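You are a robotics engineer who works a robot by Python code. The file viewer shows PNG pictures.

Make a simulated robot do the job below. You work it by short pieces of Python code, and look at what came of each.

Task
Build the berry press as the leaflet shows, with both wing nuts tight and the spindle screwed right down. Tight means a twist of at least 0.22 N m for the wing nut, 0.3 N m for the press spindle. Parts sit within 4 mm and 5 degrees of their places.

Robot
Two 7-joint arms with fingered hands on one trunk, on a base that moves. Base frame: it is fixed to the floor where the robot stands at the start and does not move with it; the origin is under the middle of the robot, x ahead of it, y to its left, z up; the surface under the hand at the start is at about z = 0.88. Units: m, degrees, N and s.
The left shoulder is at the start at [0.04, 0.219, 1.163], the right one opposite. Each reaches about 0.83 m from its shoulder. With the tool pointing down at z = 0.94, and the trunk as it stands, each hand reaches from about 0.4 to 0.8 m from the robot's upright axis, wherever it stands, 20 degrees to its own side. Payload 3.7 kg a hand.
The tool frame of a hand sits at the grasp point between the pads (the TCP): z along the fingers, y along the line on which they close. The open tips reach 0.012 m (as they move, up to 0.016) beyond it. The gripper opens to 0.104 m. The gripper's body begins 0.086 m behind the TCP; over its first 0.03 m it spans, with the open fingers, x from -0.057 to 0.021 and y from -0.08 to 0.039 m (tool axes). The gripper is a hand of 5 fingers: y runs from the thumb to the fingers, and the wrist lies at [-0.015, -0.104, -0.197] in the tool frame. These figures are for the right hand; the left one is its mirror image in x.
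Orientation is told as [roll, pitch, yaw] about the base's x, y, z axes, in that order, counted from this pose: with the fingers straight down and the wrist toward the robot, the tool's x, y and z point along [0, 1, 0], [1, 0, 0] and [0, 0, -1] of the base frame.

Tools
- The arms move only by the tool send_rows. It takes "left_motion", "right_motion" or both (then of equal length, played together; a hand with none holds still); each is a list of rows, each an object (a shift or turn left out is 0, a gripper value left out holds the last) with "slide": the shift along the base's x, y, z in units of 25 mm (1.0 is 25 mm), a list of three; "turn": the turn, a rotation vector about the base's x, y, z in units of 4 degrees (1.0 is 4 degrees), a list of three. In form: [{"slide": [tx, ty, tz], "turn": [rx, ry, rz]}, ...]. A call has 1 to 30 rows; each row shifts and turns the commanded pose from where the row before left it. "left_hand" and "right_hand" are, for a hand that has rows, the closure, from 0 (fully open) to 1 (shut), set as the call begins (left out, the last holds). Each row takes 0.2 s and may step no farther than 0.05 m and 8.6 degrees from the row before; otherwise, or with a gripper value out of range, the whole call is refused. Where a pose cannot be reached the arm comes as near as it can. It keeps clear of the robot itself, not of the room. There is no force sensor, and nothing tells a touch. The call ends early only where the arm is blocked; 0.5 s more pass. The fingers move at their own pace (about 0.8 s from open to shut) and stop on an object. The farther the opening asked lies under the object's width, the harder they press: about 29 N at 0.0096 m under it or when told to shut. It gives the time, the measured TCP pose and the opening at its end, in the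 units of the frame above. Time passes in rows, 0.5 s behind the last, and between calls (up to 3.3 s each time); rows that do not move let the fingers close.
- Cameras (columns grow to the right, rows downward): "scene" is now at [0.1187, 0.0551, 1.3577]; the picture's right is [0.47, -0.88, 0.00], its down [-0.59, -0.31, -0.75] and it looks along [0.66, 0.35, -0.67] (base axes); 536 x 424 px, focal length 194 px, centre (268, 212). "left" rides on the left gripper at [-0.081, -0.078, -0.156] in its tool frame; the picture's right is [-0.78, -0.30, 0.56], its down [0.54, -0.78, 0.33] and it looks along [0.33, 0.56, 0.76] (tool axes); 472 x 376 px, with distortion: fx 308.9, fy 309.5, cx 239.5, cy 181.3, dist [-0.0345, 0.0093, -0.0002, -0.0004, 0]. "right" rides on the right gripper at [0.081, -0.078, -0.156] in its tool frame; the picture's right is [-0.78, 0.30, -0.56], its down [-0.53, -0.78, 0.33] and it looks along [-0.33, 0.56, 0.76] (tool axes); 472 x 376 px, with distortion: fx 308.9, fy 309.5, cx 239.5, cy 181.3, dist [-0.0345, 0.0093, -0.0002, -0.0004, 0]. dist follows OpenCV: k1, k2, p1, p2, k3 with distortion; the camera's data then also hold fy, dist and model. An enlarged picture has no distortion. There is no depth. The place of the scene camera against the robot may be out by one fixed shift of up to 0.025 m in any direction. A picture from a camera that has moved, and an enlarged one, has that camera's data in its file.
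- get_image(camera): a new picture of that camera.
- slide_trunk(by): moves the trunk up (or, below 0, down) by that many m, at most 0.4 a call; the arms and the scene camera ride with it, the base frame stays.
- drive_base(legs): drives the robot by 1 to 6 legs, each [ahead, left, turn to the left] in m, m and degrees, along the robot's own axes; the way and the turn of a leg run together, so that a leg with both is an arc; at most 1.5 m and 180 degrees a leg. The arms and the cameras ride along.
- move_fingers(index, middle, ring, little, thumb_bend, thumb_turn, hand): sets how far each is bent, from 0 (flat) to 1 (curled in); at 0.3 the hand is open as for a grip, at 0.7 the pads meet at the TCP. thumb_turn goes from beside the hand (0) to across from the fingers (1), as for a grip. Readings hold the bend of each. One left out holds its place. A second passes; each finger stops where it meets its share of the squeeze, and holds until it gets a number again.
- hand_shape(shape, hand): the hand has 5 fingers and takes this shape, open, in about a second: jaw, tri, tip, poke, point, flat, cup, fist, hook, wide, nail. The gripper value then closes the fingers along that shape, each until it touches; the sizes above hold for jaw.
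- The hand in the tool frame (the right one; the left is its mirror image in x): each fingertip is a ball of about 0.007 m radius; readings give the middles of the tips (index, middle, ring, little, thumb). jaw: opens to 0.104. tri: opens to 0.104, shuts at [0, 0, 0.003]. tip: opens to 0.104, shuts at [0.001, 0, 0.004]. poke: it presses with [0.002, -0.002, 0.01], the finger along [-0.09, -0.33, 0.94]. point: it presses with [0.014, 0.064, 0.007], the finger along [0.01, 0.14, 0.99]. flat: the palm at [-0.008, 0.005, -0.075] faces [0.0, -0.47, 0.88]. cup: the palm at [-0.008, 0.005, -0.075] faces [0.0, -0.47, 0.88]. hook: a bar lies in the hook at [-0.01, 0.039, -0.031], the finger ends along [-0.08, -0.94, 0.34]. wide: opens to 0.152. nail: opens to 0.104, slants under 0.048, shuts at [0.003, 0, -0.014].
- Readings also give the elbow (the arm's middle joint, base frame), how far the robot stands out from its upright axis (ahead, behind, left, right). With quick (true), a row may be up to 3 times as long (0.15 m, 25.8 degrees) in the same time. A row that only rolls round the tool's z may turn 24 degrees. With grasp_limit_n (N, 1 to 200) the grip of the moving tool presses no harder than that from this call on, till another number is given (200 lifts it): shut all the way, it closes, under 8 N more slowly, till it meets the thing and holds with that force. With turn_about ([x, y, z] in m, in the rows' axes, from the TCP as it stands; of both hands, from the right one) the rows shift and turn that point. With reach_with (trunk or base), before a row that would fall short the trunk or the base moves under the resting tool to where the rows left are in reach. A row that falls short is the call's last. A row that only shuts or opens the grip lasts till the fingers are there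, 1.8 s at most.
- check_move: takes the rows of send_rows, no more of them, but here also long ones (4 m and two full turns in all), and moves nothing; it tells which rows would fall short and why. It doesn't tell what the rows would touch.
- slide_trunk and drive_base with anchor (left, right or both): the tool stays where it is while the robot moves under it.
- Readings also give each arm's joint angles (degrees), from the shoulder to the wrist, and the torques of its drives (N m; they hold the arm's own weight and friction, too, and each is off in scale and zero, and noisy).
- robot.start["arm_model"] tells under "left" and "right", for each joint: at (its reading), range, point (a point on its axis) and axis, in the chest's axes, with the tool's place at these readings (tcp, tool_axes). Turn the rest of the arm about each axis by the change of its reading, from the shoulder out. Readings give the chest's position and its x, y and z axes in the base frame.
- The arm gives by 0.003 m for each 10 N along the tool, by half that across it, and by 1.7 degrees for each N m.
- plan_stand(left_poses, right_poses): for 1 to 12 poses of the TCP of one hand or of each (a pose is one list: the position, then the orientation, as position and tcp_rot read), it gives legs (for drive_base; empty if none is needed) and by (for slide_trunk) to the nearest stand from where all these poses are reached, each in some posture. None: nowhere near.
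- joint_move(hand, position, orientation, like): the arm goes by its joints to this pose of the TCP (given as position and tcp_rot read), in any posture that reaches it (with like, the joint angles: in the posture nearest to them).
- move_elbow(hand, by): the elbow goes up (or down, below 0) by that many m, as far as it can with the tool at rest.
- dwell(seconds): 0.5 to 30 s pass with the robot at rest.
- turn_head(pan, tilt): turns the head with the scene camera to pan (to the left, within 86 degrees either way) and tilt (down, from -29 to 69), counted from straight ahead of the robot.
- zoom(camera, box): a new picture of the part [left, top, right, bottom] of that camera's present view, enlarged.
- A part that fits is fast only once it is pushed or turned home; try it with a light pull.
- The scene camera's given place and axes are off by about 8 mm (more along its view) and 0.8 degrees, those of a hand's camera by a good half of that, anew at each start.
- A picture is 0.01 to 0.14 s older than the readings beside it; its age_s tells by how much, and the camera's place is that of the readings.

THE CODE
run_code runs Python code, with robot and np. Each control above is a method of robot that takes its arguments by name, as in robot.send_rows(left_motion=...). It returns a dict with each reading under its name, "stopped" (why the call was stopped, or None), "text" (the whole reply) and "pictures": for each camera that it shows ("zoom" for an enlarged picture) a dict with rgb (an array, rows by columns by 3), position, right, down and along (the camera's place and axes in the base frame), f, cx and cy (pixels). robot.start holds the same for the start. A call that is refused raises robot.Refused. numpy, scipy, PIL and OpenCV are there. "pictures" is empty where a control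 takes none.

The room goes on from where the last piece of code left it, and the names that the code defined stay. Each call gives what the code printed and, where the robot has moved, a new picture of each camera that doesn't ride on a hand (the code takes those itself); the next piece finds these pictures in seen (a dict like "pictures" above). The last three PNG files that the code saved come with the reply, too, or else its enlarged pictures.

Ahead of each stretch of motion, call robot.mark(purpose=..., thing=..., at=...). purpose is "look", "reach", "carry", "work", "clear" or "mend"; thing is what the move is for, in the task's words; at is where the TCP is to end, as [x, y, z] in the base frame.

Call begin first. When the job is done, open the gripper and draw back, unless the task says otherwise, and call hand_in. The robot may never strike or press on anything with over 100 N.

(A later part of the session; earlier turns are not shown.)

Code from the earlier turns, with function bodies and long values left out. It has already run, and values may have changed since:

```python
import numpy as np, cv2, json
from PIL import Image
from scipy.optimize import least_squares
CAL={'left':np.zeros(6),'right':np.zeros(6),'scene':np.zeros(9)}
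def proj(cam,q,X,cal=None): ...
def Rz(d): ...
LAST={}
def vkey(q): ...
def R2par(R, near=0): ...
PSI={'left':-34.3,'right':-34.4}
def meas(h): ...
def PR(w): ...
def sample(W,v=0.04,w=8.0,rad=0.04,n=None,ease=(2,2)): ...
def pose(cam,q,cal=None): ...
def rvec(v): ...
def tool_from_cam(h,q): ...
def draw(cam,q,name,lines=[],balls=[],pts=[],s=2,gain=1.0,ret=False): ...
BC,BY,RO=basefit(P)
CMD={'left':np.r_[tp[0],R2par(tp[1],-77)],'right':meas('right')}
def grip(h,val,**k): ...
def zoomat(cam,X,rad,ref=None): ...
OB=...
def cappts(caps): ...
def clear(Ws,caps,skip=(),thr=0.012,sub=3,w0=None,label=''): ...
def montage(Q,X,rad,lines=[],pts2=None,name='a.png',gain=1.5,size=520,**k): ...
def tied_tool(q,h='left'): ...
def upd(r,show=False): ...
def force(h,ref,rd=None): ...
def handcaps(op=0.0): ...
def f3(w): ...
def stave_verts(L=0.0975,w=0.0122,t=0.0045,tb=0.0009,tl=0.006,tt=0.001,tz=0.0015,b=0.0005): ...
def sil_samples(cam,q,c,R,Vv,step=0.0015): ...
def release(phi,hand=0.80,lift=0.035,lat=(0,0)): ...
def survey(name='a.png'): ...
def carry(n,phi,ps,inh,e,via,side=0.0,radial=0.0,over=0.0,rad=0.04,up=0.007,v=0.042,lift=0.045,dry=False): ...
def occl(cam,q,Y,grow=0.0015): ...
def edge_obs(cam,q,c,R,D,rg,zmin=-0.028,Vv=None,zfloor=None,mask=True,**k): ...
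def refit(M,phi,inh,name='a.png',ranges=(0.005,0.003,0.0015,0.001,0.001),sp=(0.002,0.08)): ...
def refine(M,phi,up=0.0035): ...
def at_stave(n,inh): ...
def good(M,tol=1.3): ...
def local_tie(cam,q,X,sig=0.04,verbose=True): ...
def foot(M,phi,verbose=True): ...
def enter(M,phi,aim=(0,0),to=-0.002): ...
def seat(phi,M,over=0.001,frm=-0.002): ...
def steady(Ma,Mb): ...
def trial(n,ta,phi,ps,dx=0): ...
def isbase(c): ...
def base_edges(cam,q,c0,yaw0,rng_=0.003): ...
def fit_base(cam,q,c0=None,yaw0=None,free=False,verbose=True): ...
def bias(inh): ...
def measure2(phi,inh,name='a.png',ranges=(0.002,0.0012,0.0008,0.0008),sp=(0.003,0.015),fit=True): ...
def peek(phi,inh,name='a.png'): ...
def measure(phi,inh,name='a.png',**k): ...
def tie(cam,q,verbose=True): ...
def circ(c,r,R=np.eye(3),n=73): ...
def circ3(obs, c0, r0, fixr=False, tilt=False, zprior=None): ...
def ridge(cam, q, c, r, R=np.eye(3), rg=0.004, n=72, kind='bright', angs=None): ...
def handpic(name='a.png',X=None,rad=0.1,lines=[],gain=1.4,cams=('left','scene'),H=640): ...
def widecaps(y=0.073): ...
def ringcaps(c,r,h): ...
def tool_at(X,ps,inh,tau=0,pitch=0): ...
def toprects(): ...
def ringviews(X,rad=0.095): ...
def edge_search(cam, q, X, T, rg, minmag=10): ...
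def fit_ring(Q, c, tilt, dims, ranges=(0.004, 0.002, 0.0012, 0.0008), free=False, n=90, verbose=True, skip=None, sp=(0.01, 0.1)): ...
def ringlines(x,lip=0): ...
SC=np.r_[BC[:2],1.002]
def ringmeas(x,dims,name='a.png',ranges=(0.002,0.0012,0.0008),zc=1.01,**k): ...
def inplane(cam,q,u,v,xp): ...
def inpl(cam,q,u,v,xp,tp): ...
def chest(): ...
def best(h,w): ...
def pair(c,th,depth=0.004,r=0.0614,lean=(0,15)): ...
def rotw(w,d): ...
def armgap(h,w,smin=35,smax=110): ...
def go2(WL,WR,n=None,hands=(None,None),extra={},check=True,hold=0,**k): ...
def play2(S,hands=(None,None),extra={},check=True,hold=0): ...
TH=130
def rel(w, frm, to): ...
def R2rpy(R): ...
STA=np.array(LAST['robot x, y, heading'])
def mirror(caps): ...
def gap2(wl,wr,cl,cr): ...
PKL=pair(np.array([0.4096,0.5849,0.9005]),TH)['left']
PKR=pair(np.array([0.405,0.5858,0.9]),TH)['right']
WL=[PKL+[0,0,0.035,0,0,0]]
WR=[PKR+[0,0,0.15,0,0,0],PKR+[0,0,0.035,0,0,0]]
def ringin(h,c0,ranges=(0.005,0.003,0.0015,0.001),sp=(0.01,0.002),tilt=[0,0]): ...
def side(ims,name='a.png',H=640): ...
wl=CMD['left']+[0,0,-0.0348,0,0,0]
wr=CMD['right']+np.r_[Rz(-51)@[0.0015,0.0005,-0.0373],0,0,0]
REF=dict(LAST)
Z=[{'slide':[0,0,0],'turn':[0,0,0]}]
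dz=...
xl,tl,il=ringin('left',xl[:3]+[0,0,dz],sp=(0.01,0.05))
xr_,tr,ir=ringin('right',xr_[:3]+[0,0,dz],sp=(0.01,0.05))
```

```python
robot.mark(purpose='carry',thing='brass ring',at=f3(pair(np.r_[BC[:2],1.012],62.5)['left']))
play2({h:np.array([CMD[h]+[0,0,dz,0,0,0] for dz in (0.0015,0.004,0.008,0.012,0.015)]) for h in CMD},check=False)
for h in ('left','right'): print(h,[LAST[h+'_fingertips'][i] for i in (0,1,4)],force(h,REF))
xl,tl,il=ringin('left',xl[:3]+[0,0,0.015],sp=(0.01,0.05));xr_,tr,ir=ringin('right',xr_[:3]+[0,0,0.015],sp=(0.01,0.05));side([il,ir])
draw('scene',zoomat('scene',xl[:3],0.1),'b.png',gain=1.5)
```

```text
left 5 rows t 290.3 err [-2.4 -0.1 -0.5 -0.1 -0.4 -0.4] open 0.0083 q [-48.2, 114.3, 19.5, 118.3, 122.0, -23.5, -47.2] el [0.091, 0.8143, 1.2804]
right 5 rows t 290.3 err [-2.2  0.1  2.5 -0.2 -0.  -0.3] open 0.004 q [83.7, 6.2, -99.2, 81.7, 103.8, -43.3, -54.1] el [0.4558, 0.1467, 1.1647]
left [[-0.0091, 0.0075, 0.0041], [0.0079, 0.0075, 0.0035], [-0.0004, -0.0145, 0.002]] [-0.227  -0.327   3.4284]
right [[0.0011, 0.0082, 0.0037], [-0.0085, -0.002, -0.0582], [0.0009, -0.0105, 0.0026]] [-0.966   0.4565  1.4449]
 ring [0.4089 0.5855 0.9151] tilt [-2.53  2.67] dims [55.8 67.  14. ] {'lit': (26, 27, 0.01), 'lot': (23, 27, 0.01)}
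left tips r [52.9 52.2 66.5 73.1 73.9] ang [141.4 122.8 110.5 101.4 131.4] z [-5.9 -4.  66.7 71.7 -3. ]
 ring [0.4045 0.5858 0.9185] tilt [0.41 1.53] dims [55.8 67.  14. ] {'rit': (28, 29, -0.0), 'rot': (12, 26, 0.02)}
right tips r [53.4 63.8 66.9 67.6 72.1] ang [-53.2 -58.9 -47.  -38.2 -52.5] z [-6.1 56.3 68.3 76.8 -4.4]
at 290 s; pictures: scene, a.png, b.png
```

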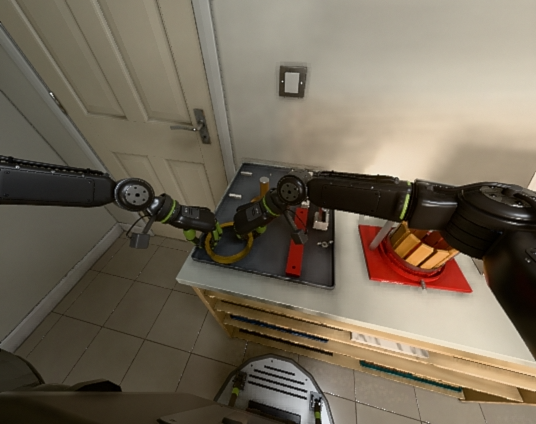

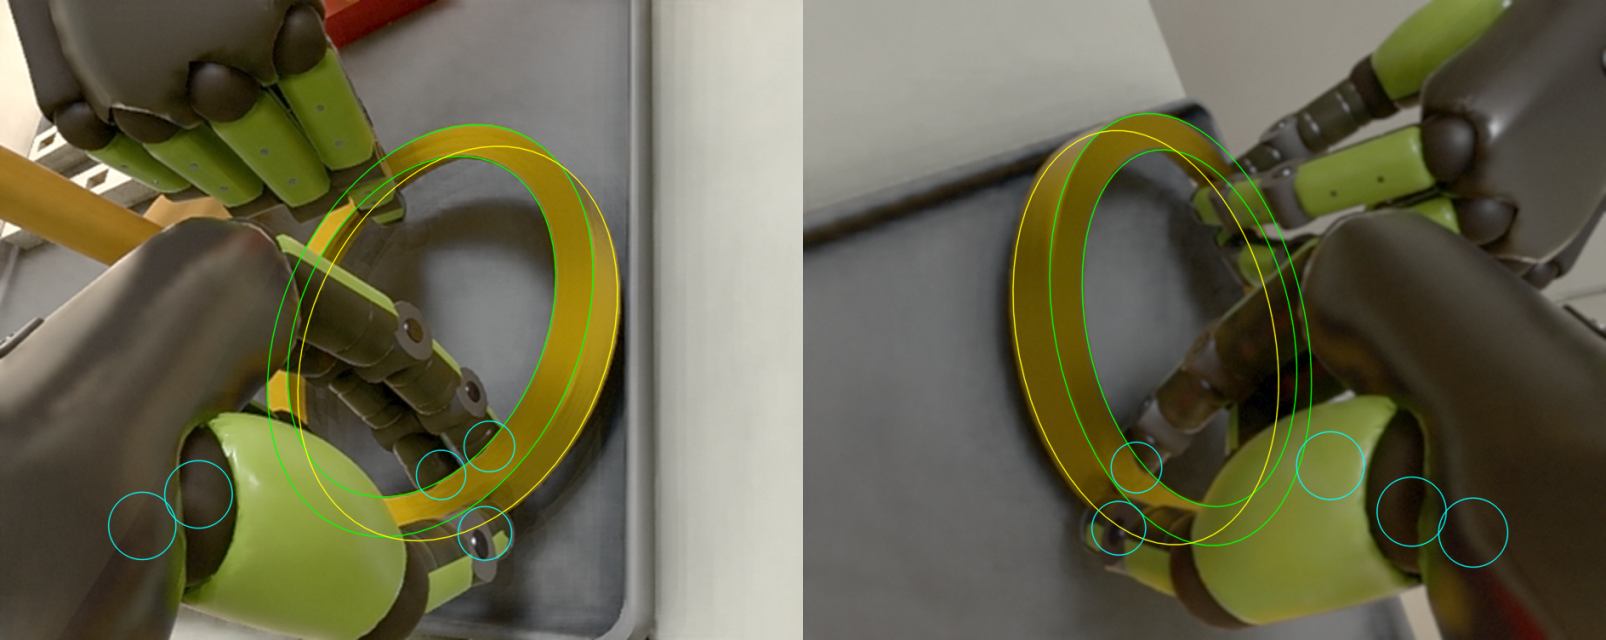

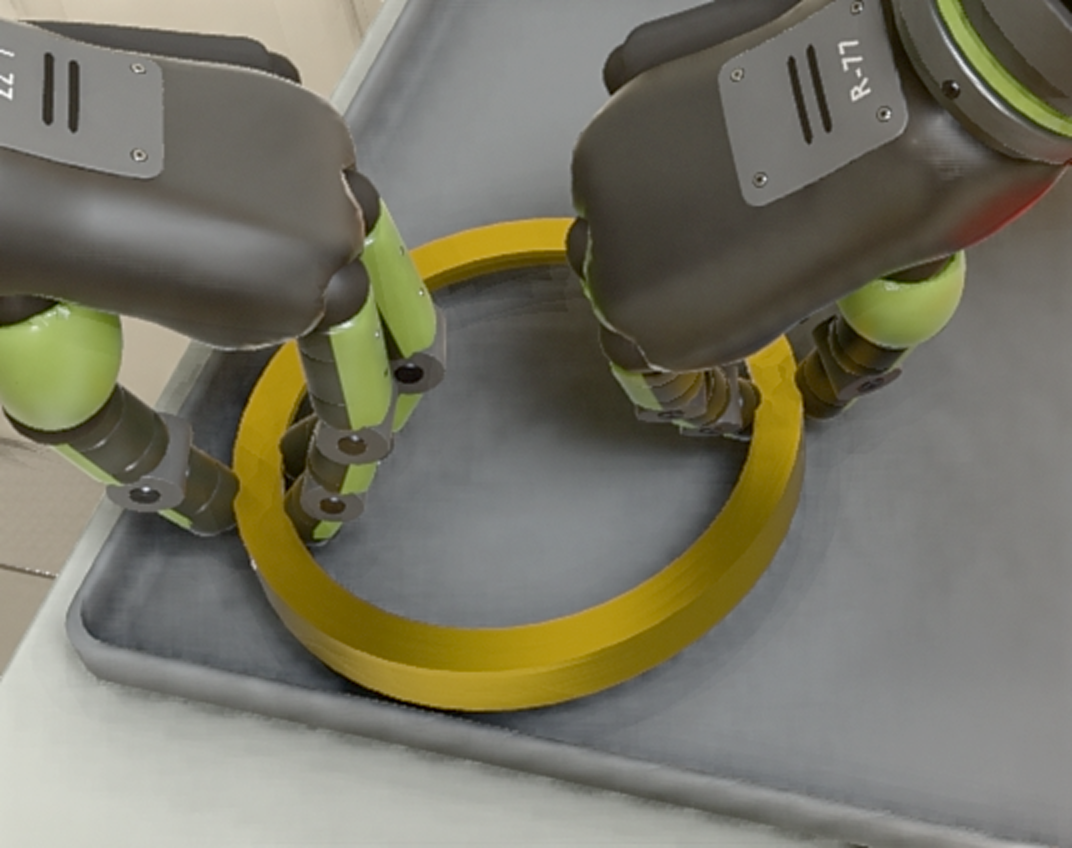

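```python
def rigid(w,c0,c1,Rd):
    p,R=PR(w);return np.r_[c1+Rd@(p-c0),R2par(Rd@R,w[3])]
def carry2(c0,W,n=None,dry=False,**k):
    # W: way points [x,y,z,dyaw,rx,ry] of the ring's centre
    Ts=sample([np.r_[c0,0,0,0]]+[np.array(w,float) for w in W],n=n,**k);S={}
    for h in CMD:
        o=[]
        for t in Ts:
            w=rigid(CMD[h],c0,t[:3],rvec(np.radians([t[4],t[5],0]))@Rz(t[3]));w[3]+=360*np.round((CMD[h][3]+t[3]-w[3])/360);o.append(w)
        S[h]=np.array(o)
    if dry: return S
    play2(S,check=len(Ts)>4)
ST2=np.array([0.103,0.104,-22.0])
cw=(PR(CMD['left'])[0]+PR(CMD['right'])[0])/2+[0,0,0.0015]
tg=rel(np.r_[BC[:2],1.125,62.5,0,0],ST2,STA);print(cw,tg)
W=[np.r_[cw+[0,0,0.08],-3,0,0],np.r_[tg[:3],tg[3]-TH,0,0]]
S=carry2(cw,W,dry=True,v=0.022,w=4,rad=0.04,ease=(2,3));print(len(S['left']))
clear(S['left'],handcaps(),thr=0.03,skip=['table']);clear(S['right'],mirror(handcaps()),thr=0.03,skip=['table'])
print([armgap(h,S[h][i],50) for h in S for i in (len(S[h])//2,-1)])
carry2(cw,W,v=0.022,w=4,rad=0.04,ease=(2,3))
for h in ('left','right'): print(h,[LAST[h+'_fingertips'][i] for i in (0,1,4)])
xl,tl,il=ringin('left',tg[:3],sp=(0.01,0.05));xr_,tr,ir=ringin('right',tg[:3],sp=(0.01,0.05));side([il,ir])
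```

```text
[0.4077 0.5847 0.9146] [ 0.449   0.5878  1.125  98.1     0.      0.    ]
14
 near (mm,row,part): {}
 near (mm,row,part): {}
[(38, (0.174, 'table', 51)), (28, (0.212, 'table', 51)), (32, (0.07, 'rodL', 56)), (31, (0.078, 'rodL', 53))]
left 14 rows t 293.6 err [-1.8 -0.4  0.9 -0.3 -0.1 -0.3] open 0.0082 q [-45.5, 128.9, 45.6, 86.0, 152.4, -75.7, -78.7] el [0.1444, 0.7776, 1.3402]
right 14 rows t 293.6 err [-1.1 -0.5  3.3  0.  -0.2 -0.4] open 0.0039 q [115.1, 8.6, -97.5, 92.3, 101.3, -48.5, -2.7] el [0.4338, 0.1235, 1.3342]
left [[-0.0077, 0.0065, 0.0038], [0.0079, 0.0075, 0.0035], [-0.0003, -0.0142, 0.0032]]
right [[0.0011, 0.0082, 0.0037], [-0.0085, -0.002, -0.0582], [0.0016, -0.0115, 0.0029]]
 ring [0.4499 0.5872 1.1275] tilt [-0.91  4.49] dims [55.8 67.  14. ] {'lit': (26, 27, -0.0), 'lot': (19, 26, 0.03)}
left tips r [52.9 51.3 65.5 72.  72.7] ang [108.6  91.5  78.6  69.3  99.8] z [-5.8 -4.2 66.7 71.9 -4.4]
 ring [0.4511 0.5902 1.1258] tilt [-3.2  -0.24] dims [55.8 67.  14. ] {'rit': (20, 28, 0.1), 'rot': (13, 19, -0.05)}
right tips r [52.6 63.3 63.6 65.7 72.3] ang [-89.3 -94.2 -82.1 -73.  -87.9] z [-6.  55.7 67.3 75.7 -6.3]
at 294 s; pictures: scene, a.png
```

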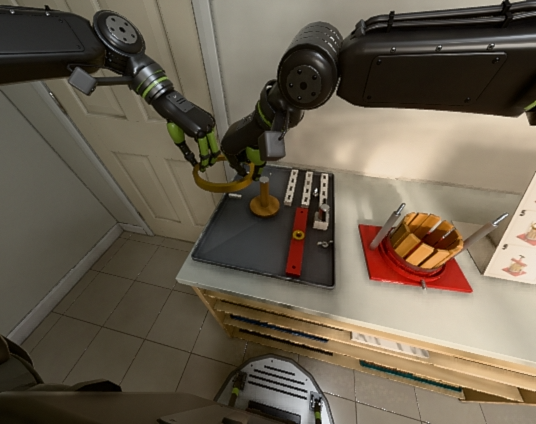

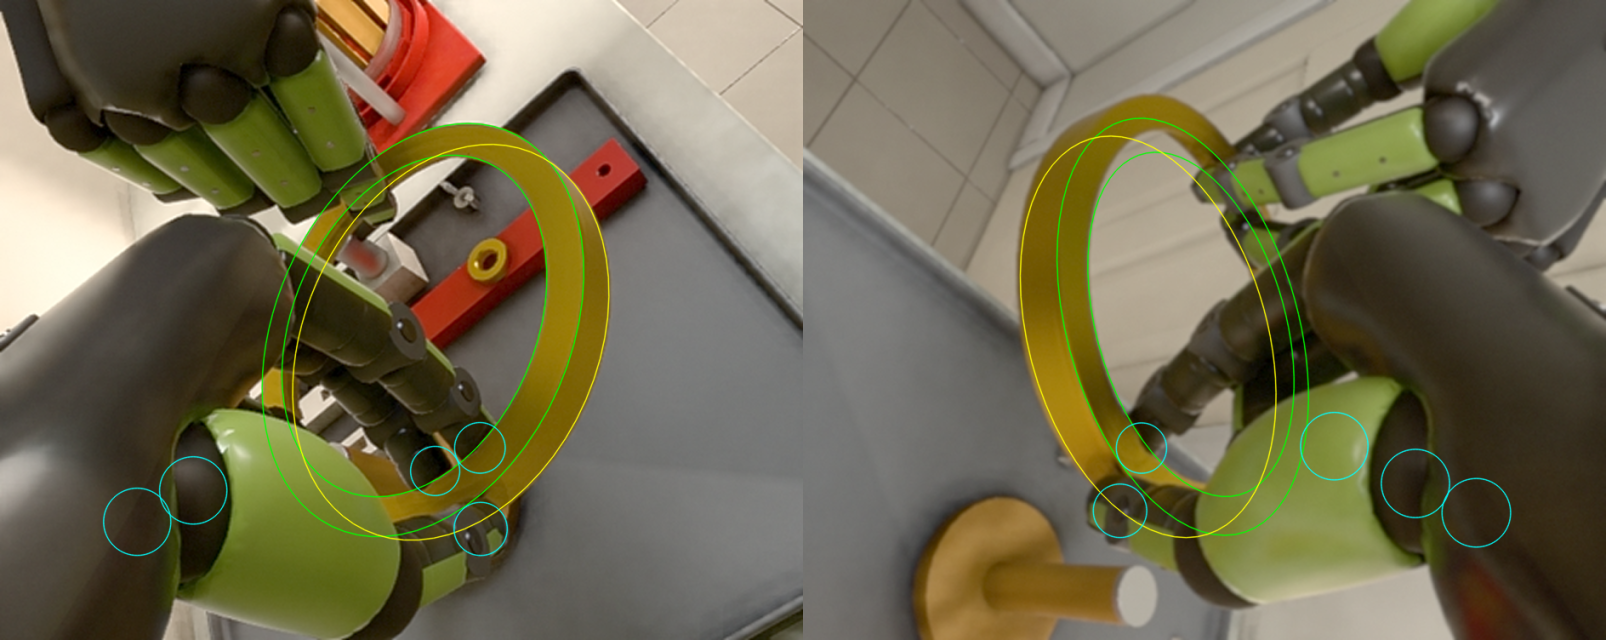

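```python
r=upd(robot.drive_base(legs=[[0,-0.19,0],[0,0,-35.6]]));print(r['stopped'],LAST['clock'],LAST['robot x, y, heading'])
STB=np.array(LAST['robot x, y, heading']);HD=STB[2]
for h in CMD: CMD[h]=rel(CMD[h],STA,STB);PSI[h]=CMD[h][3];print(h,np.round((meas(h)-CMD[h])*[1e3,1e3,1e3,1,1,1],1),CMD[h],[LAST[h+'_fingertips'][i] for i in (0,1,4)])
upd(robot.turn_head(pan=30,tilt=44))
c_=rel(np.r_[xl[:3],0,0,0],STA,STB)[:3];t_=(Rz(STB[2]-STA[2])@np.r_[xl[3:5],0])[:2]
Q={c:zoomat(c,np.r_[BC[:2],1.06],0.13) for c in ('left','scene','right')}
montage(Q,np.r_[BC[:2],1.06],0.125,lines=ringlines(np.r_[c_,t_,0.0558,0.067,0.014])+toprects(),size=640,gain=1.3)
```

```text
None 296.9 [0.1023, 0.1003, -21.8]
left [-0.7  3.8  0.3 -0.1 -0.5 -0.2] [   0.6245    0.1697    1.1251 -117.3      -0.       -0.    ] [[-0.0089, 0.0077, 0.0045], [0.0079, 0.0075, 0.0035], [-0.0003, -0.0142, 0.0032]]
right [-2.6  3.4  2.4 -0.1 -0.1 -0.3] [ 0.5672  0.0657  1.1219 62.7    15.      0.    ] [[0.0011, 0.0082, 0.0037], [-0.0085, -0.002, -0.0582], [0.0003, -0.0111, 0.0026]]
at 298 s; pictures: scene, a.png
```

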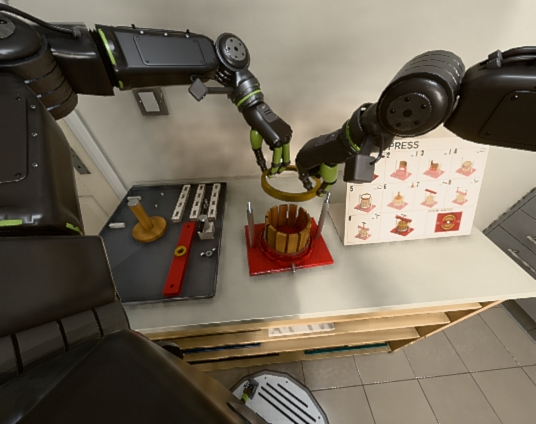

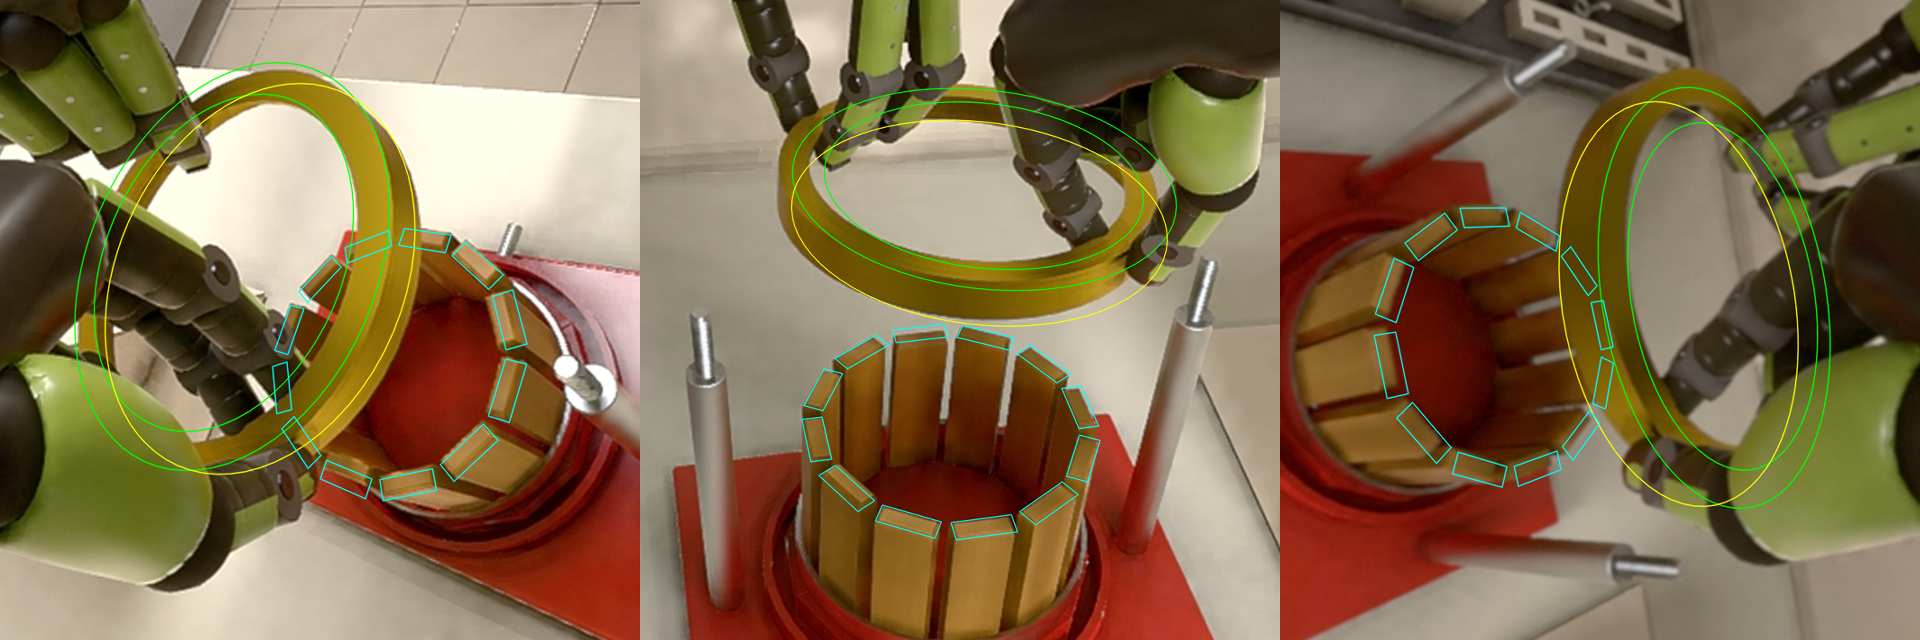

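```python
for h in CMD: CMD[h][:2]+=[0.0003,0.0038]
def stave_edges(cam,q):
    pc=pose(cam,q)[0];X=[];T=[]
    for k in OB:
        if k[0]!='S': continue
        c,R,d=OB[k][1:4];top=c+[0,0,d[2]/2];ex,ey=R[:,0],R[:,1]
        for nrm,hw,t,hl in ((ex,d[0]/2,ey,d[1]/2),(-ex,d[0]/2,ey,d[1]/2),(ey,d[1]/2,ex,d[0]/2),(-ey,d[1]/2,ex,d[0]/2)):
            m=top+nrm*hw
            if (pc-m)@nrm<-0.02:
                for s in (np.linspace(-0.7,0.7,5) if hl>0.008 else (-0.3,0.3)): X.append(m+t*hl*s-nrm*0.0002-[0,0,0.0002]);T.append(t)
        for a in (1,-1):
            for b in (1,-1):
                m=top+ex*a*d[0]/2+ey*b*d[1]/2
                if ((pc-m)@ex*a>0)!=((pc-m)@ey*b>0):
                    for dz in (0.004,0.008,0.012): X.append(m-[0,0,dz]);T.append(np.array([0,0,1.]))
    return np.array(X),np.array(T)
def tie2(cam,q,ranges=(0.003,0.0015,0.001),init=None,verbose=True,sz=0.0015):
    d=np.zeros(3) if init is None else np.array(init,float);d0=d.copy()
    for rg in ranges:
        CAL[vkey(q)]=np.r_[d,0,0,0];X,T=stave_edges(cam,q);E=edge_search(cam,q,X,T,rg,minmag=14)
        idx=[e[0] for e in E];uv=np.array([e[1] for e in E]);nn=np.array([e[2] for e in E]);s=np.linalg.norm(pose(cam,q)[0]-SC)/q['f']
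        rr=lambda x:((proj(cam,q,X[idx]-x)-uv)*nn).sum(1)*s
        o=least_squares(lambda x:np.r_[rr(x)/0.0004,(d+x-d0)/[0.004,0.004,sz]],np.zeros(3),loss='cauchy',x_scale=1e-3);d=d+o.x;r=rr(o.x)
    CAL[vkey(q)]=np.r_[d,0,0,0]
    if verbose: print(' tie',cam,np.round(d*1e3,1),'inl',int((np.abs(r)<0.0005).sum()),'of',len(X))
    return d
TIE2={c:tie2(c,Q[c]) for c in Q}
RD=(0.0558,0.067,0.014)
xr,P2=fit_ring(Q,c_+[0,0.0038,0],t_,RD,ranges=(0.003,0.002,0.001,0.0008),skip=lambda cam,kind,a:kind=='ib',free=True)
montage(Q,np.r_[BC[:2],1.06],0.125,lines=ringlines(xr)+toprects(),size=640,gain=1.3,pts2=P2)
```

```text
tie left [1.  1.8 0.7] inl 60 of 151
 tie scene [ 0.6 -0.7 -0. ] inl 98 of 156
 tie right [ 1.8 -2.6  3.5] inl 64 of 156
 ring [0.5989 0.1221 1.1286] tilt [2.71 4.31] dims [55.8  66.65 15.18] {'lob': (21, 23, 0.26), 'lit': (25, 27, -0.08), 'lot': (25, 32, -0.02), 'sob': (34, 35, 0.0), 'sit': (33, 35, 0.09), 'sot': (18, 37, -0.27), 'rob': (9, 23, -0.56), 'rit': (12, 30, -0.57), 'rot': (12, 23, 0.44)}
at 298 s; pictures: a.png
```

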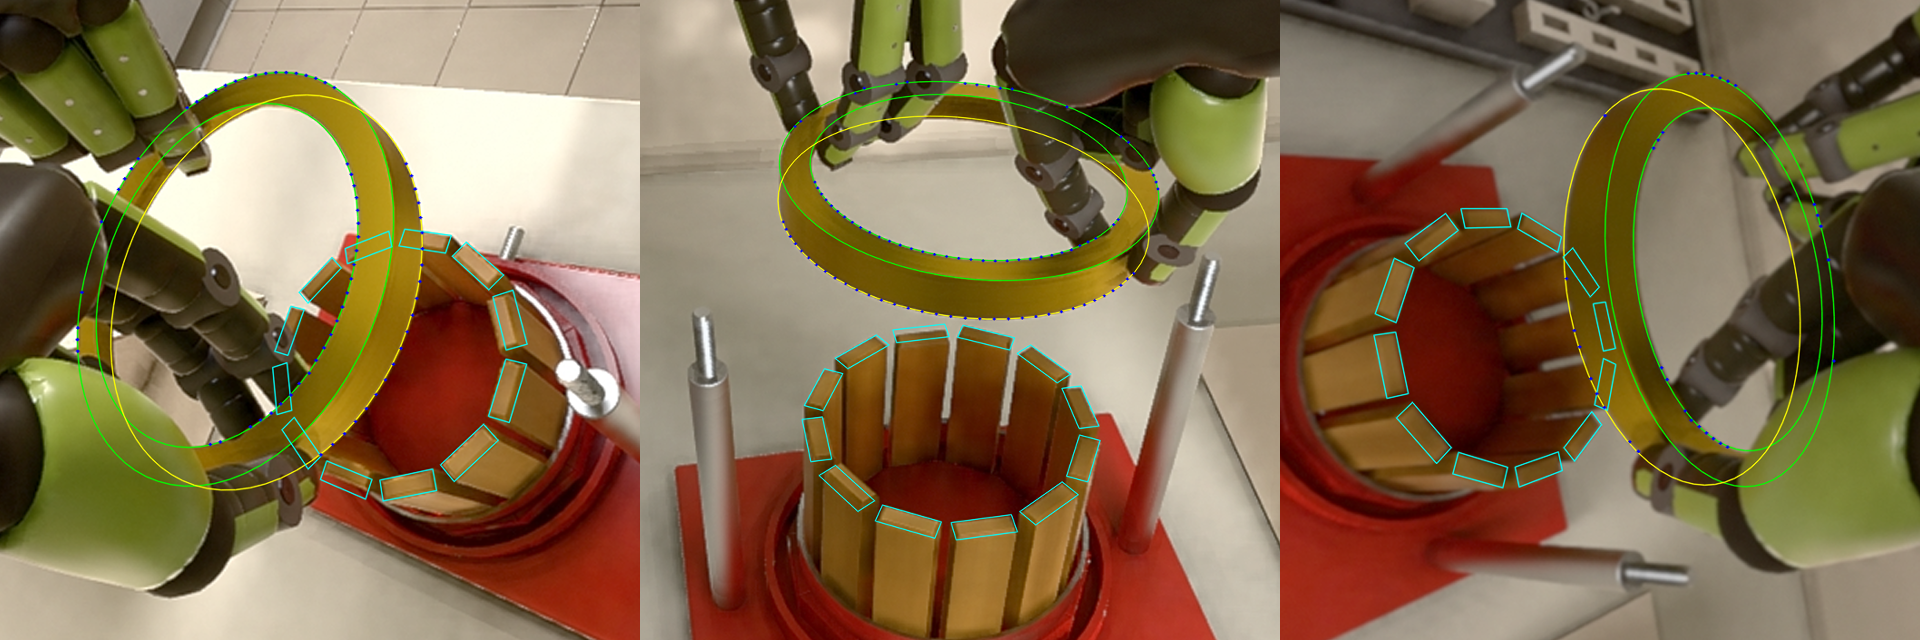

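```python
RD=(0.0558,0.0668,0.015)
W=[np.r_[BC[:2],1.075,0,-np.degrees(xr[3:5])],np.r_[BC[:2],1.029,0,-np.degrees(xr[3:5])]]
S=carry2(xr[:3],W,dry=True,v=0.02,w=3,rad=0.02,ease=(2,3))
S2={h:np.vstack([S[h],S[h][-1]-[0,0,0.02,0,0,0]]) for h in S};sk=[k for k in OB if k[0]=='S']
clear(S2['left'],handcaps(0.005),thr=0.025,skip=sk);clear(S2['right'],mirror(handcaps(0.005)),thr=0.025,skip=sk);print(S['left'][-1],S['right'][-1],armgap('left',S2['left'][-1],50),armgap('right',S2['right'][-1],50))
carry2(xr[:3],W,v=0.02,w=3,rad=0.02,ease=(2,3))
def ringmeas2(c,t,name='a.png',ranges=(0.003,0.002,0.001,0.0008),use=('left','scene','right'),retie=True):
    Q={k:zoomat(k,np.r_[BC[:2],1.01],0.1) for k in ('left','scene','right')}
    for k in Q:
        if retie: TIE2[k]=tie2(k,Q[k],init=TIE2[k]*(1 if k=='scene' else 0.5))
        else: CAL[vkey(Q[k])]=np.r_[TIE2[k],0,0,0]
    xr,P2=fit_ring({k:Q[k] for k in use},c,t,RD,ranges=ranges,skip=lambda cam,kind,a:kind=='ib')
    n=rvec([xr[3],xr[4],0])[:,2];b=xr[:3]-n*RD[2];print('bottom centre off',np.round((b-SC)*1e3,1))
    montage(Q,np.r_[BC[:2],1.01],0.085,lines=ringlines(xr)+toprects(),size=640,gain=1.3,pts2=P2,name=name);return xr,Q
xr,Q=ringmeas2(np.r_[BC[:2],1.029],[0,0])
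```

```text
near (mm,row,part): {}
 near (mm,row,part): {}
[   0.6227    0.1709    1.025  -117.2809   -5.075     0.4303] [ 0.5656  0.0668  1.0225 62.8376 20.0745 -0.4563] (42, (0.089, 'spindle', 52)) (32, (0.137, 'leaflet', 54))
left 8 rows t 300.1 err [-2.5  0.6 -1.1 -0.3 -0.6 -0.3] open 0.0087 q [-53.9, 123.3, 43.4, 95.6, 145.8, -58.9, -85.0] el [0.4655, 0.472, 1.3004]
right 8 rows t 300.1 err [-1.9 -1.6  2.   0.1 -0.1 -0.2] open 0.002 q [109.9, 7.2, -108.4, 100.3, 78.3, -37.9, 13.6] el [0.3302, -0.246, 1.3012]
 tie left [ 2.4 -0.3  0.7] inl 64 of 151
 tie scene [ 1.2 -0.7 -3.3] inl 42 of 156
 tie right [ 4.1 -2.1  1.3] inl 59 of 152
 ring [0.5974 0.1184 1.0285] tilt [-0.21  0.53] dims [55.4 66.8 15. ] {'lob': (20, 23, -0.01), 'lit': (26, 29, 0.03), 'lot': (23, 30, -0.03), 'sob': (2, 17, 1.07), 'sit': (2, 10, 0.7), 'sot': (3, 9, -0.25), 'rob': (25, 29, 0.05), 'rit': (25, 30, -0.21), 'rot': (19, 24, -0.01)}
bottom centre off [ 0.7 -1.3 11.5]
at 300 s; pictures: scene, a.png
```

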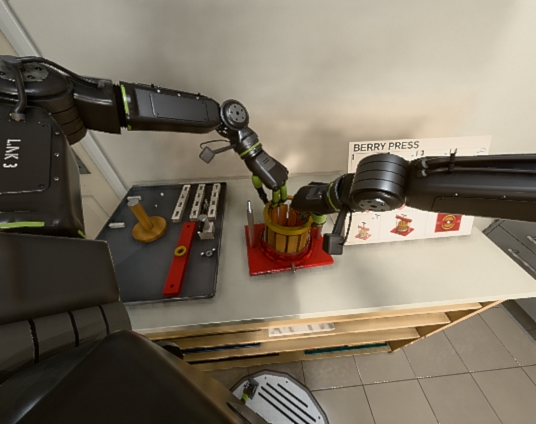

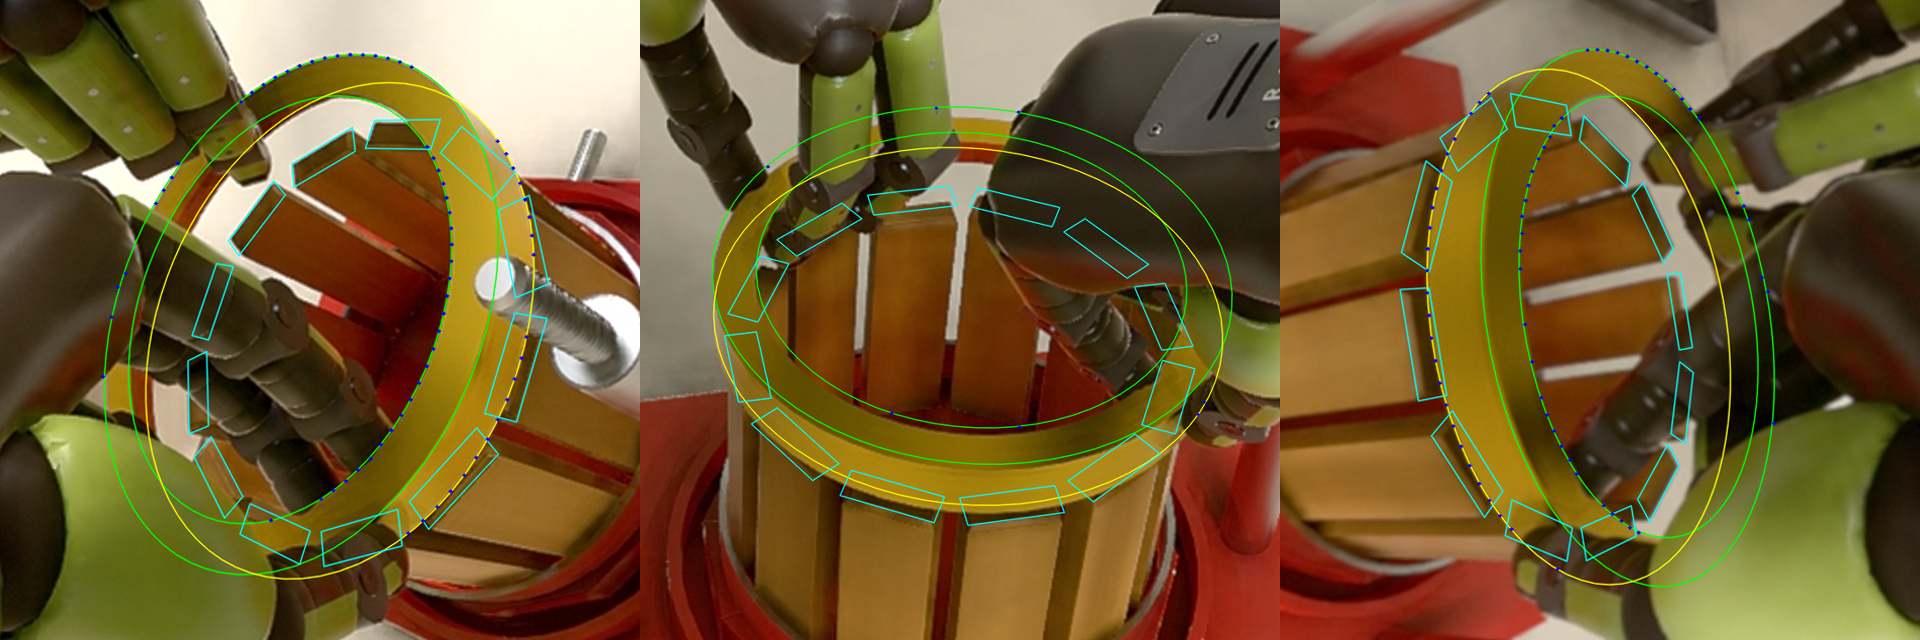

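```python
TIE2['scene']=np.array([0.0006,-0.0007,0.0]);CAL[vkey(Q['scene'])]=np.r_[TIE2['scene'],0,0,0]
def refit2(Q,xr,name='a.png',ranges=(0.002,0.001,0.0008),use=('left','scene','right'),size=640):
    xr,P2=fit_ring({k:Q[k] for k in use},xr[:3],xr[3:5],RD,ranges=ranges,skip=lambda cam,kind,a:kind=='ib')
    n=rvec([xr[3],xr[4],0])[:,2];b=xr[:3]-n*RD[2];print('bottom centre off',np.round((b-SC)*1e3,1))
    if name: montage(Q,np.r_[BC[:2],1.01],0.085,lines=ringlines(xr)+toprects(),size=size,gain=1.3,pts2=P2,name=name)
    return xr
RD=(0.0555,0.0668,0.015)
for use in (('left','scene'),('scene','right'),('left','right')): refit2(Q,xr,None,use=use)
xr=refit2(Q,xr);print(LAST['right_fingertips'],LAST['left_fingertips'])
for h in ('left','right'):
    tp=tied_tool(Q[h],h);d=np.array(LAST[h+'_fingertips'])@tp[1].T+tp[0]-xr[:3];print(h,np.round(np.hypot(d[:,0],d[:,1])*1e3,1),np.round(np.degrees(np.arctan2(d[:,1],d[:,0])),1),np.round(d[:,2]*1e3,1))
```

```text
ring [0.5972 0.1184 1.0281] tilt [-0.04  0.94] dims [55.33 66.8  15.  ] {'lob': (20, 23, -0.16), 'lit': (26, 29, 0.0), 'lot': (22, 30, -0.07), 'sob': (33, 35, 0.11), 'sit': (31, 34, -0.02), 'sot': (16, 18, -0.07)}
bottom centre off [ 0.4 -1.3 11.1]
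 ring [0.5968 0.1184 1.0286] tilt [-0.29  1.15] dims [55.5  66.8  15.25] {'sob': (34, 35, 0.06), 'sit': (32, 34, 0.02), 'sot': (16, 20, -0.03), 'rob': (22, 29, -0.09), 'rit': (26, 29, -0.13), 'rot': (17, 25, 0.03)}
bottom centre off [-0.  -1.4 11.6]
 ring [0.5974 0.1184 1.0284] tilt [-0.08  0.73] dims [55.5 66.8 15. ] {'lob': (20, 23, 0.02), 'lit': (26, 29, -0.0), 'lot': (21, 30, -0.05), 'rob': (25, 29, 0.06), 'rit': (23, 30, -0.28), 'rot': (19, 25, -0.03)}
bottom centre off [ 0.6 -1.3 11.4]
 ring [0.5973 0.1184 1.0283] tilt [-0.06  0.88] dims [55.39 66.79 15.  ] {'lob': (20, 23, -0.1), 'lit': (26, 29, -0.0), 'lot': (22, 30, -0.07), 'sob': (33, 35, 0.22), 'sit': (31, 34, 0.03), 'sot': (15, 17, -0.21), 'rob': (25, 29, -0.03), 'rit': (22, 30, -0.29), 'rot': (19, 24, 0.06)}
bottom centre off [ 0.5 -1.3 11.3]
[[0.0011, 0.0082, 0.0037], [-0.0085, -0.002, -0.0582], [-0.0244, -0.0038, -0.066], [-0.0366, -0.0051, -0.0714], [0.0003, -0.0111, 0.0026]] [[-0.0089, 0.0077, 0.0045], [0.0079, 0.0075, 0.0035], [0.0241, -0.0035, -0.0662], [0.0369, -0.005, -0.0703], [0.0, -0.013, 0.0019]]
left [51.4 51.  63.8 69.3 71.1] [74.  55.3 48.4 38.7 63.8] [-8.8 -6.1 64.8 70.2 -5.4]
right [53.5 64.4 64.5 66.2 72.8] [-119.7 -130.1 -119.1 -110.7 -118.8] [-4.1 57.5 70.2 79.5 -2.6]
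at 300 s; pictures: a.png
```

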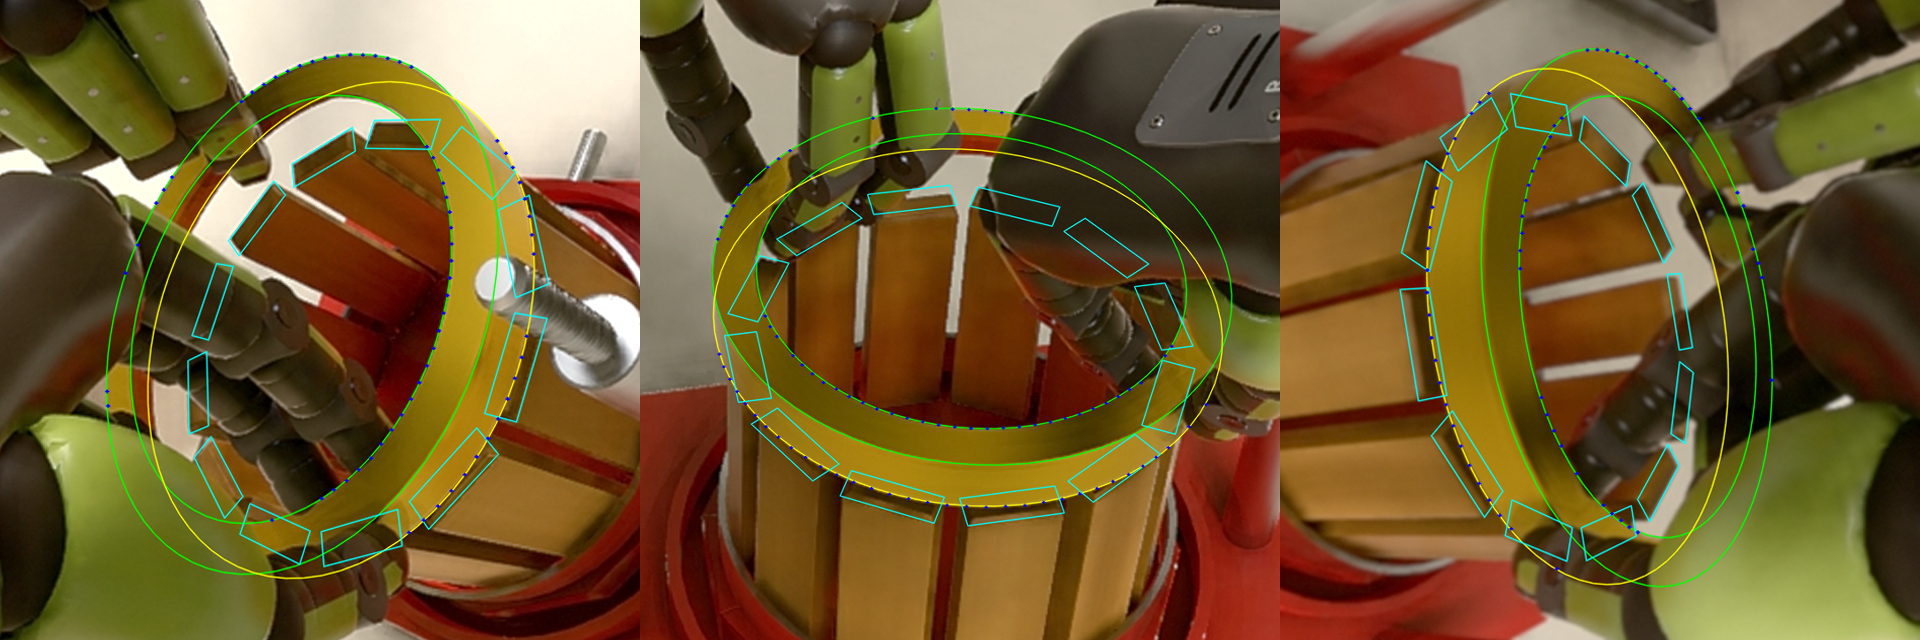

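```python
ref=dict(LAST)
tgt=np.r_[SC[:2]+[0.0002,0.0005],SC[2]+0.015+0.002]
carry2(xr[:3],[np.r_[tgt+[0,0,0.004],0,-np.degrees(xr[3:5])],np.r_[tgt,0,-np.degrees(xr[3:5])]],v=0.004,w=1,rad=0.002,ease=(0,1))
print([np.round(force(h,ref),1) for h in CMD])
xr,Q=ringmeas2(tgt,[0,0],retie=False)
```

```text
left 3 rows t 301.1 err [-2.1  0.5 -1.1 -0.3 -0.5 -0.2] open 0.0087 q [-54.4, 122.8, 42.9, 96.5, 144.8, -57.4, -85.4] el [0.4674, 0.472, 1.2946]
right 3 rows t 301.1 err [-2.4 -0.5  0.5  0.1 -0.3 -0.7] open 0.002 q [108.8, 6.7, -109.2, 100.7, 74.5, -37.5, 16.4] el [0.3333, -0.2489, 1.2955]
[array([-0.7, -0.6, -0.1]), array([ 0.7,  0.7, -0.7])]
 ring [0.5967 0.1189 1.0199] tilt [-0.08 -0.43] dims [55.49 66.8  15.  ] {'lob': (21, 25, -0.1), 'lit': (23, 27, -0.21), 'lot': (18, 29, -0.01), 'sob': (16, 29, 0.1), 'sit': (16, 31, -0.31), 'sot': (9, 17, 0.28), 'rob': (24, 28, 0.2), 'rit': (24, 30, 0.03), 'rot': (19, 23, -0.09)}
bottom centre off [ 0.2 -0.8  2.9]
at 301 s; pictures: scene, a.png
```

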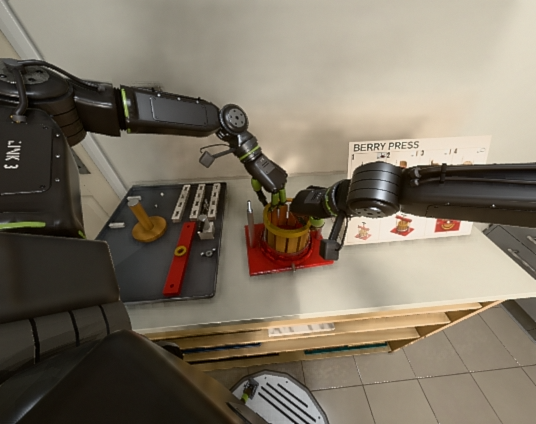

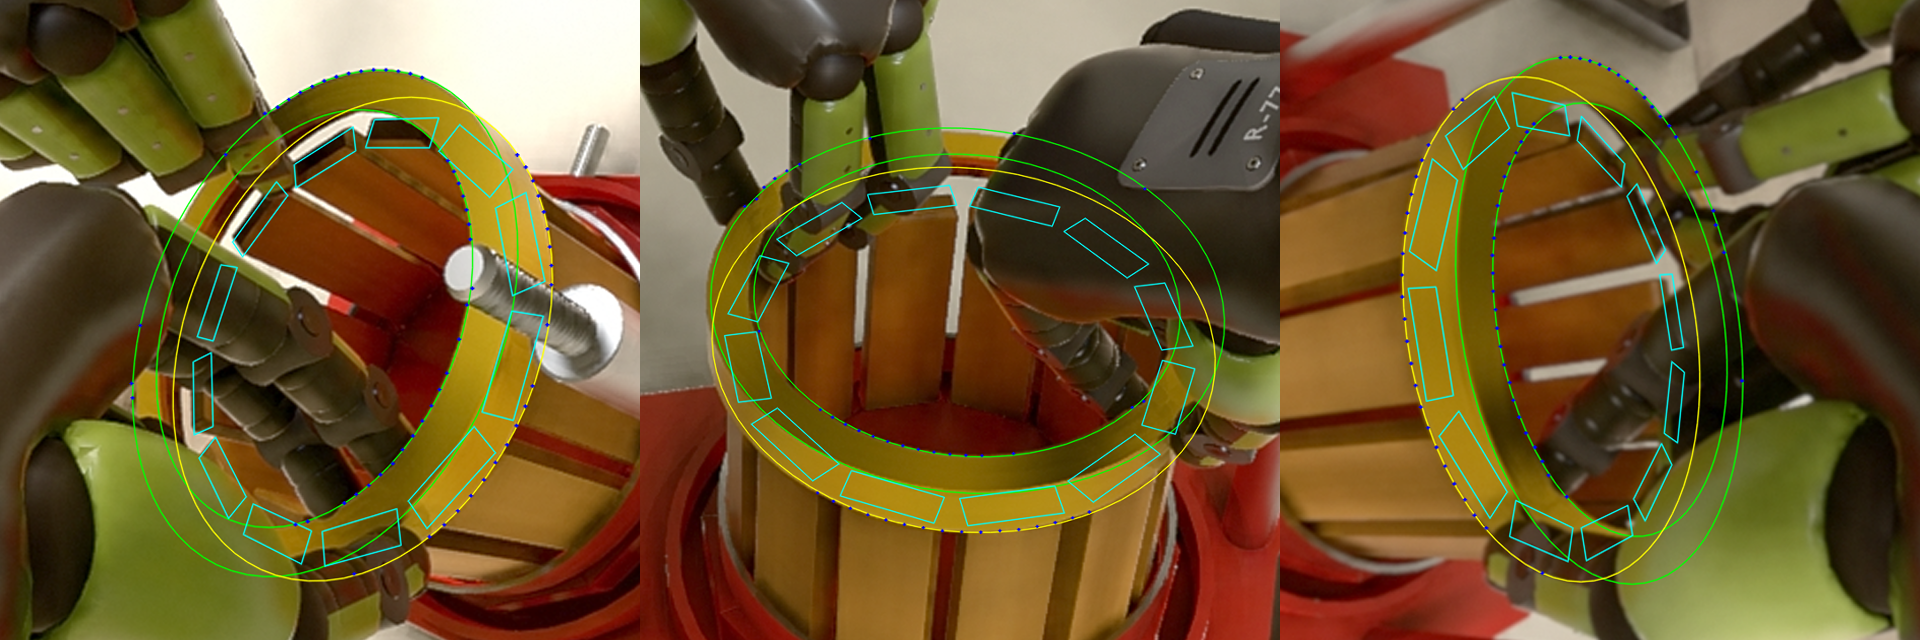

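```python
ref=dict(LAST)
play2({'left':np.array([CMD['left']+[0.0,0.0011,-dz,0,0,0] for dz in (0.001,0.003,0.0055)]),'right':np.array([CMD['right']+[0.0,0.0011,-dz,0,0,0] for dz in (0.001,0.004,0.007)])},check=False)
print([np.round(force(h,ref),1) for h in CMD],[[LAST[h+'_fingertips'][i] for i in (0,1,4)] for h in CMD])
xr,Q=ringmeas2(xr[:3]+[0,0.001,-0.0055],[0.01,0],retie=False)
```

```text
left 3 rows t 302.0 err [-2.5 -0.6  2.4 -0.3 -0.7 -0.3] open 0.0085 q [-55.0, 122.7, 42.9, 96.5, 144.7, -56.9, -85.8] el [0.4684, 0.473, 1.2928]
right 3 rows t 302.0 err [-3.3 -0.8  2.4 -0.  -0.1 -0.5] open 0.0021 q [108.6, 6.2, -110.2, 100.8, 73.0, -36.7, 17.9] el [0.3353, -0.244, 1.2959]
[array([ 0.5,  0.1, -4.6]), array([ 0.2,  0.6, -2.9])] [[[-0.009, 0.0065, 0.0039], [0.0079, 0.0075, 0.0035], [0.0003, -0.0139, 0.0018]], [[0.0011, 0.0082, 0.0037], [-0.0085, -0.002, -0.0582], [-0.0008, -0.012, 0.0031]]]
 ring [0.5955 0.1208 1.0155] tilt [2.36 0.96] dims [55.49 66.8  15.  ] {'lob': (10, 23, -0.15), 'lit': (15, 26, -0.21), 'lot': (21, 29, -0.05), 'sob': (32, 34, 0.14), 'sit': (31, 34, 0.02), 'sot': (15, 18, -0.08), 'rob': (25, 28, 0.01), 'rit': (27, 31, -0.1), 'rot': (6, 22, -0.94)}
bottom centre off [-1.3  1.7 -1.5]
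at 302 s; pictures: scene, a.png
```

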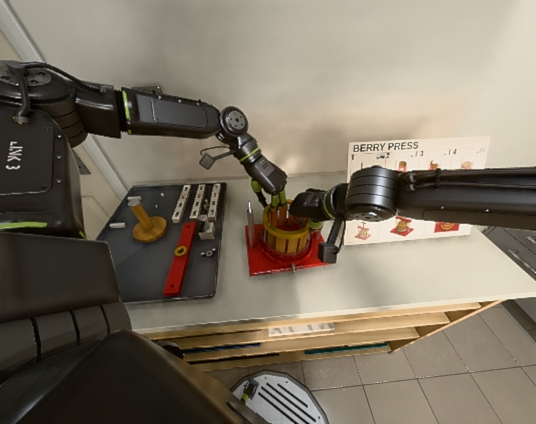

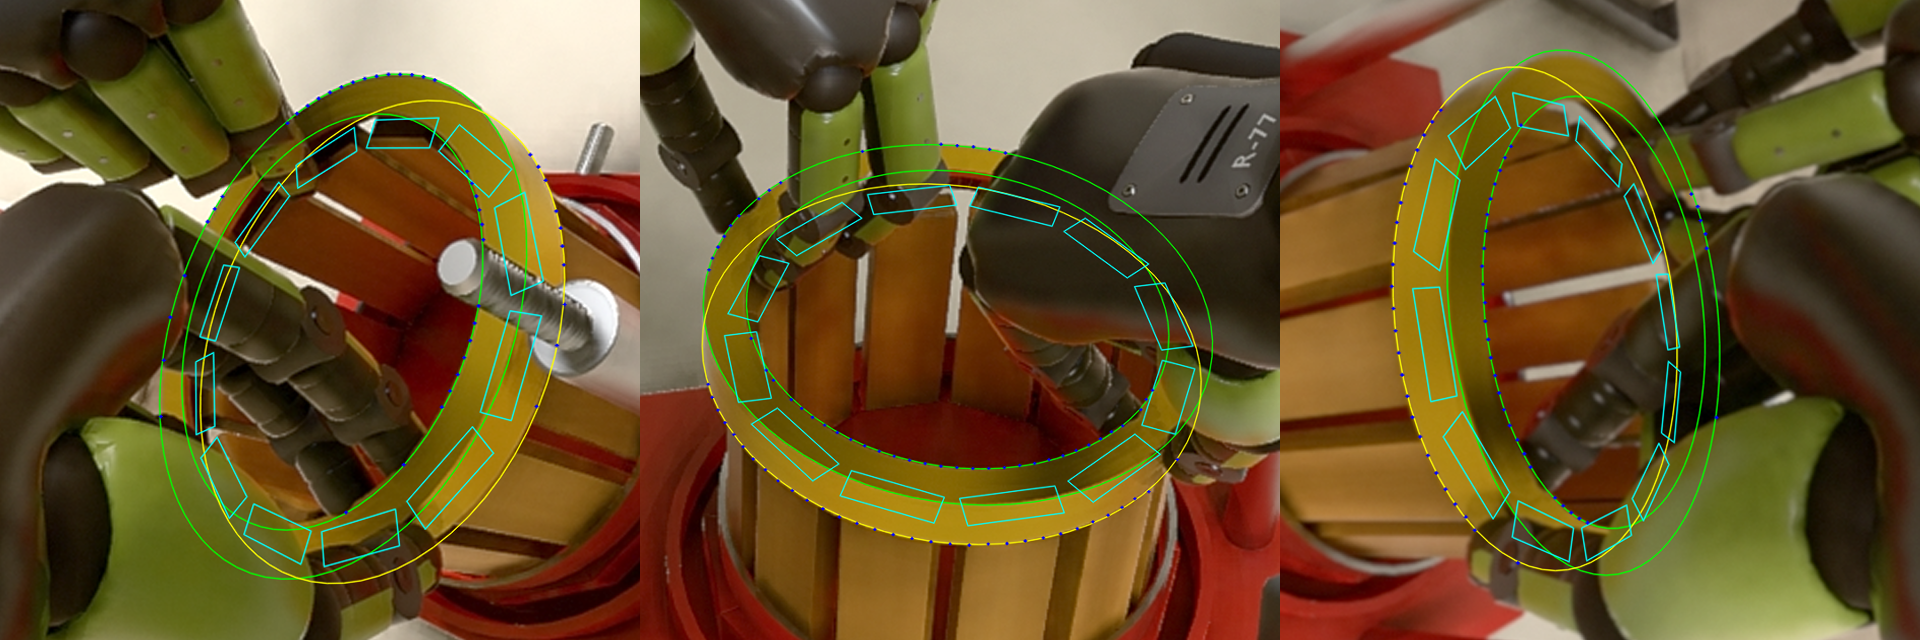

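```python
robot.mark(purpose='clear',thing='brass ring',at=f3(CMD['right']+[0,0,0.05,0,0,0]))
grip('right',0.78);grip('left',0.78)
xr,Q=ringmeas2(np.r_[SC[:2],1.007],[0,0],retie=False,ranges=(0.004,0.002,0.001,0.0008))
```

```text
t 303.3 open 0.0237 tips [[0.0004, 0.019, 0.0033], [-0.0077, -0.0036, -0.0508], [-0.025, -0.0055, -0.0579], [-0.0374, -0.0083, -0.0633], [0.0004, -0.0189, 0.004]] err [-2.4 -0.3  2.8  0.2 -0.3 -0.5]
t 304.6 open 0.0219 tips [[-0.0094, 0.019, 0.0042], [0.0099, 0.018, 0.0039], [0.0249, -0.0064, -0.0582], [0.0368, -0.0087, -0.0641], [-0.0006, -0.0198, 0.0024]] err [-3.1  0.2  0.6 -0.3 -0.5 -0.3]
 ring [0.5968 0.1208 1.0051] tilt [ 0.12 -0.34] dims [54.96 66.52 15.  ] {'lob': (12, 24, -0.45), 'lit': (21, 24, -0.01), 'lot': (21, 30, -0.02), 'sob': (32, 34, -0.02), 'sit': (30, 35, -0.01), 'sot': (16, 18, 0.02), 'rob': (25, 29, 0.23), 'rit': (26, 30, -0.02), 'rot': (17, 21, -0.04)}
bottom centre off [  0.4   1.2 -11.9]
at 305 s; pictures: scene, a.png
```

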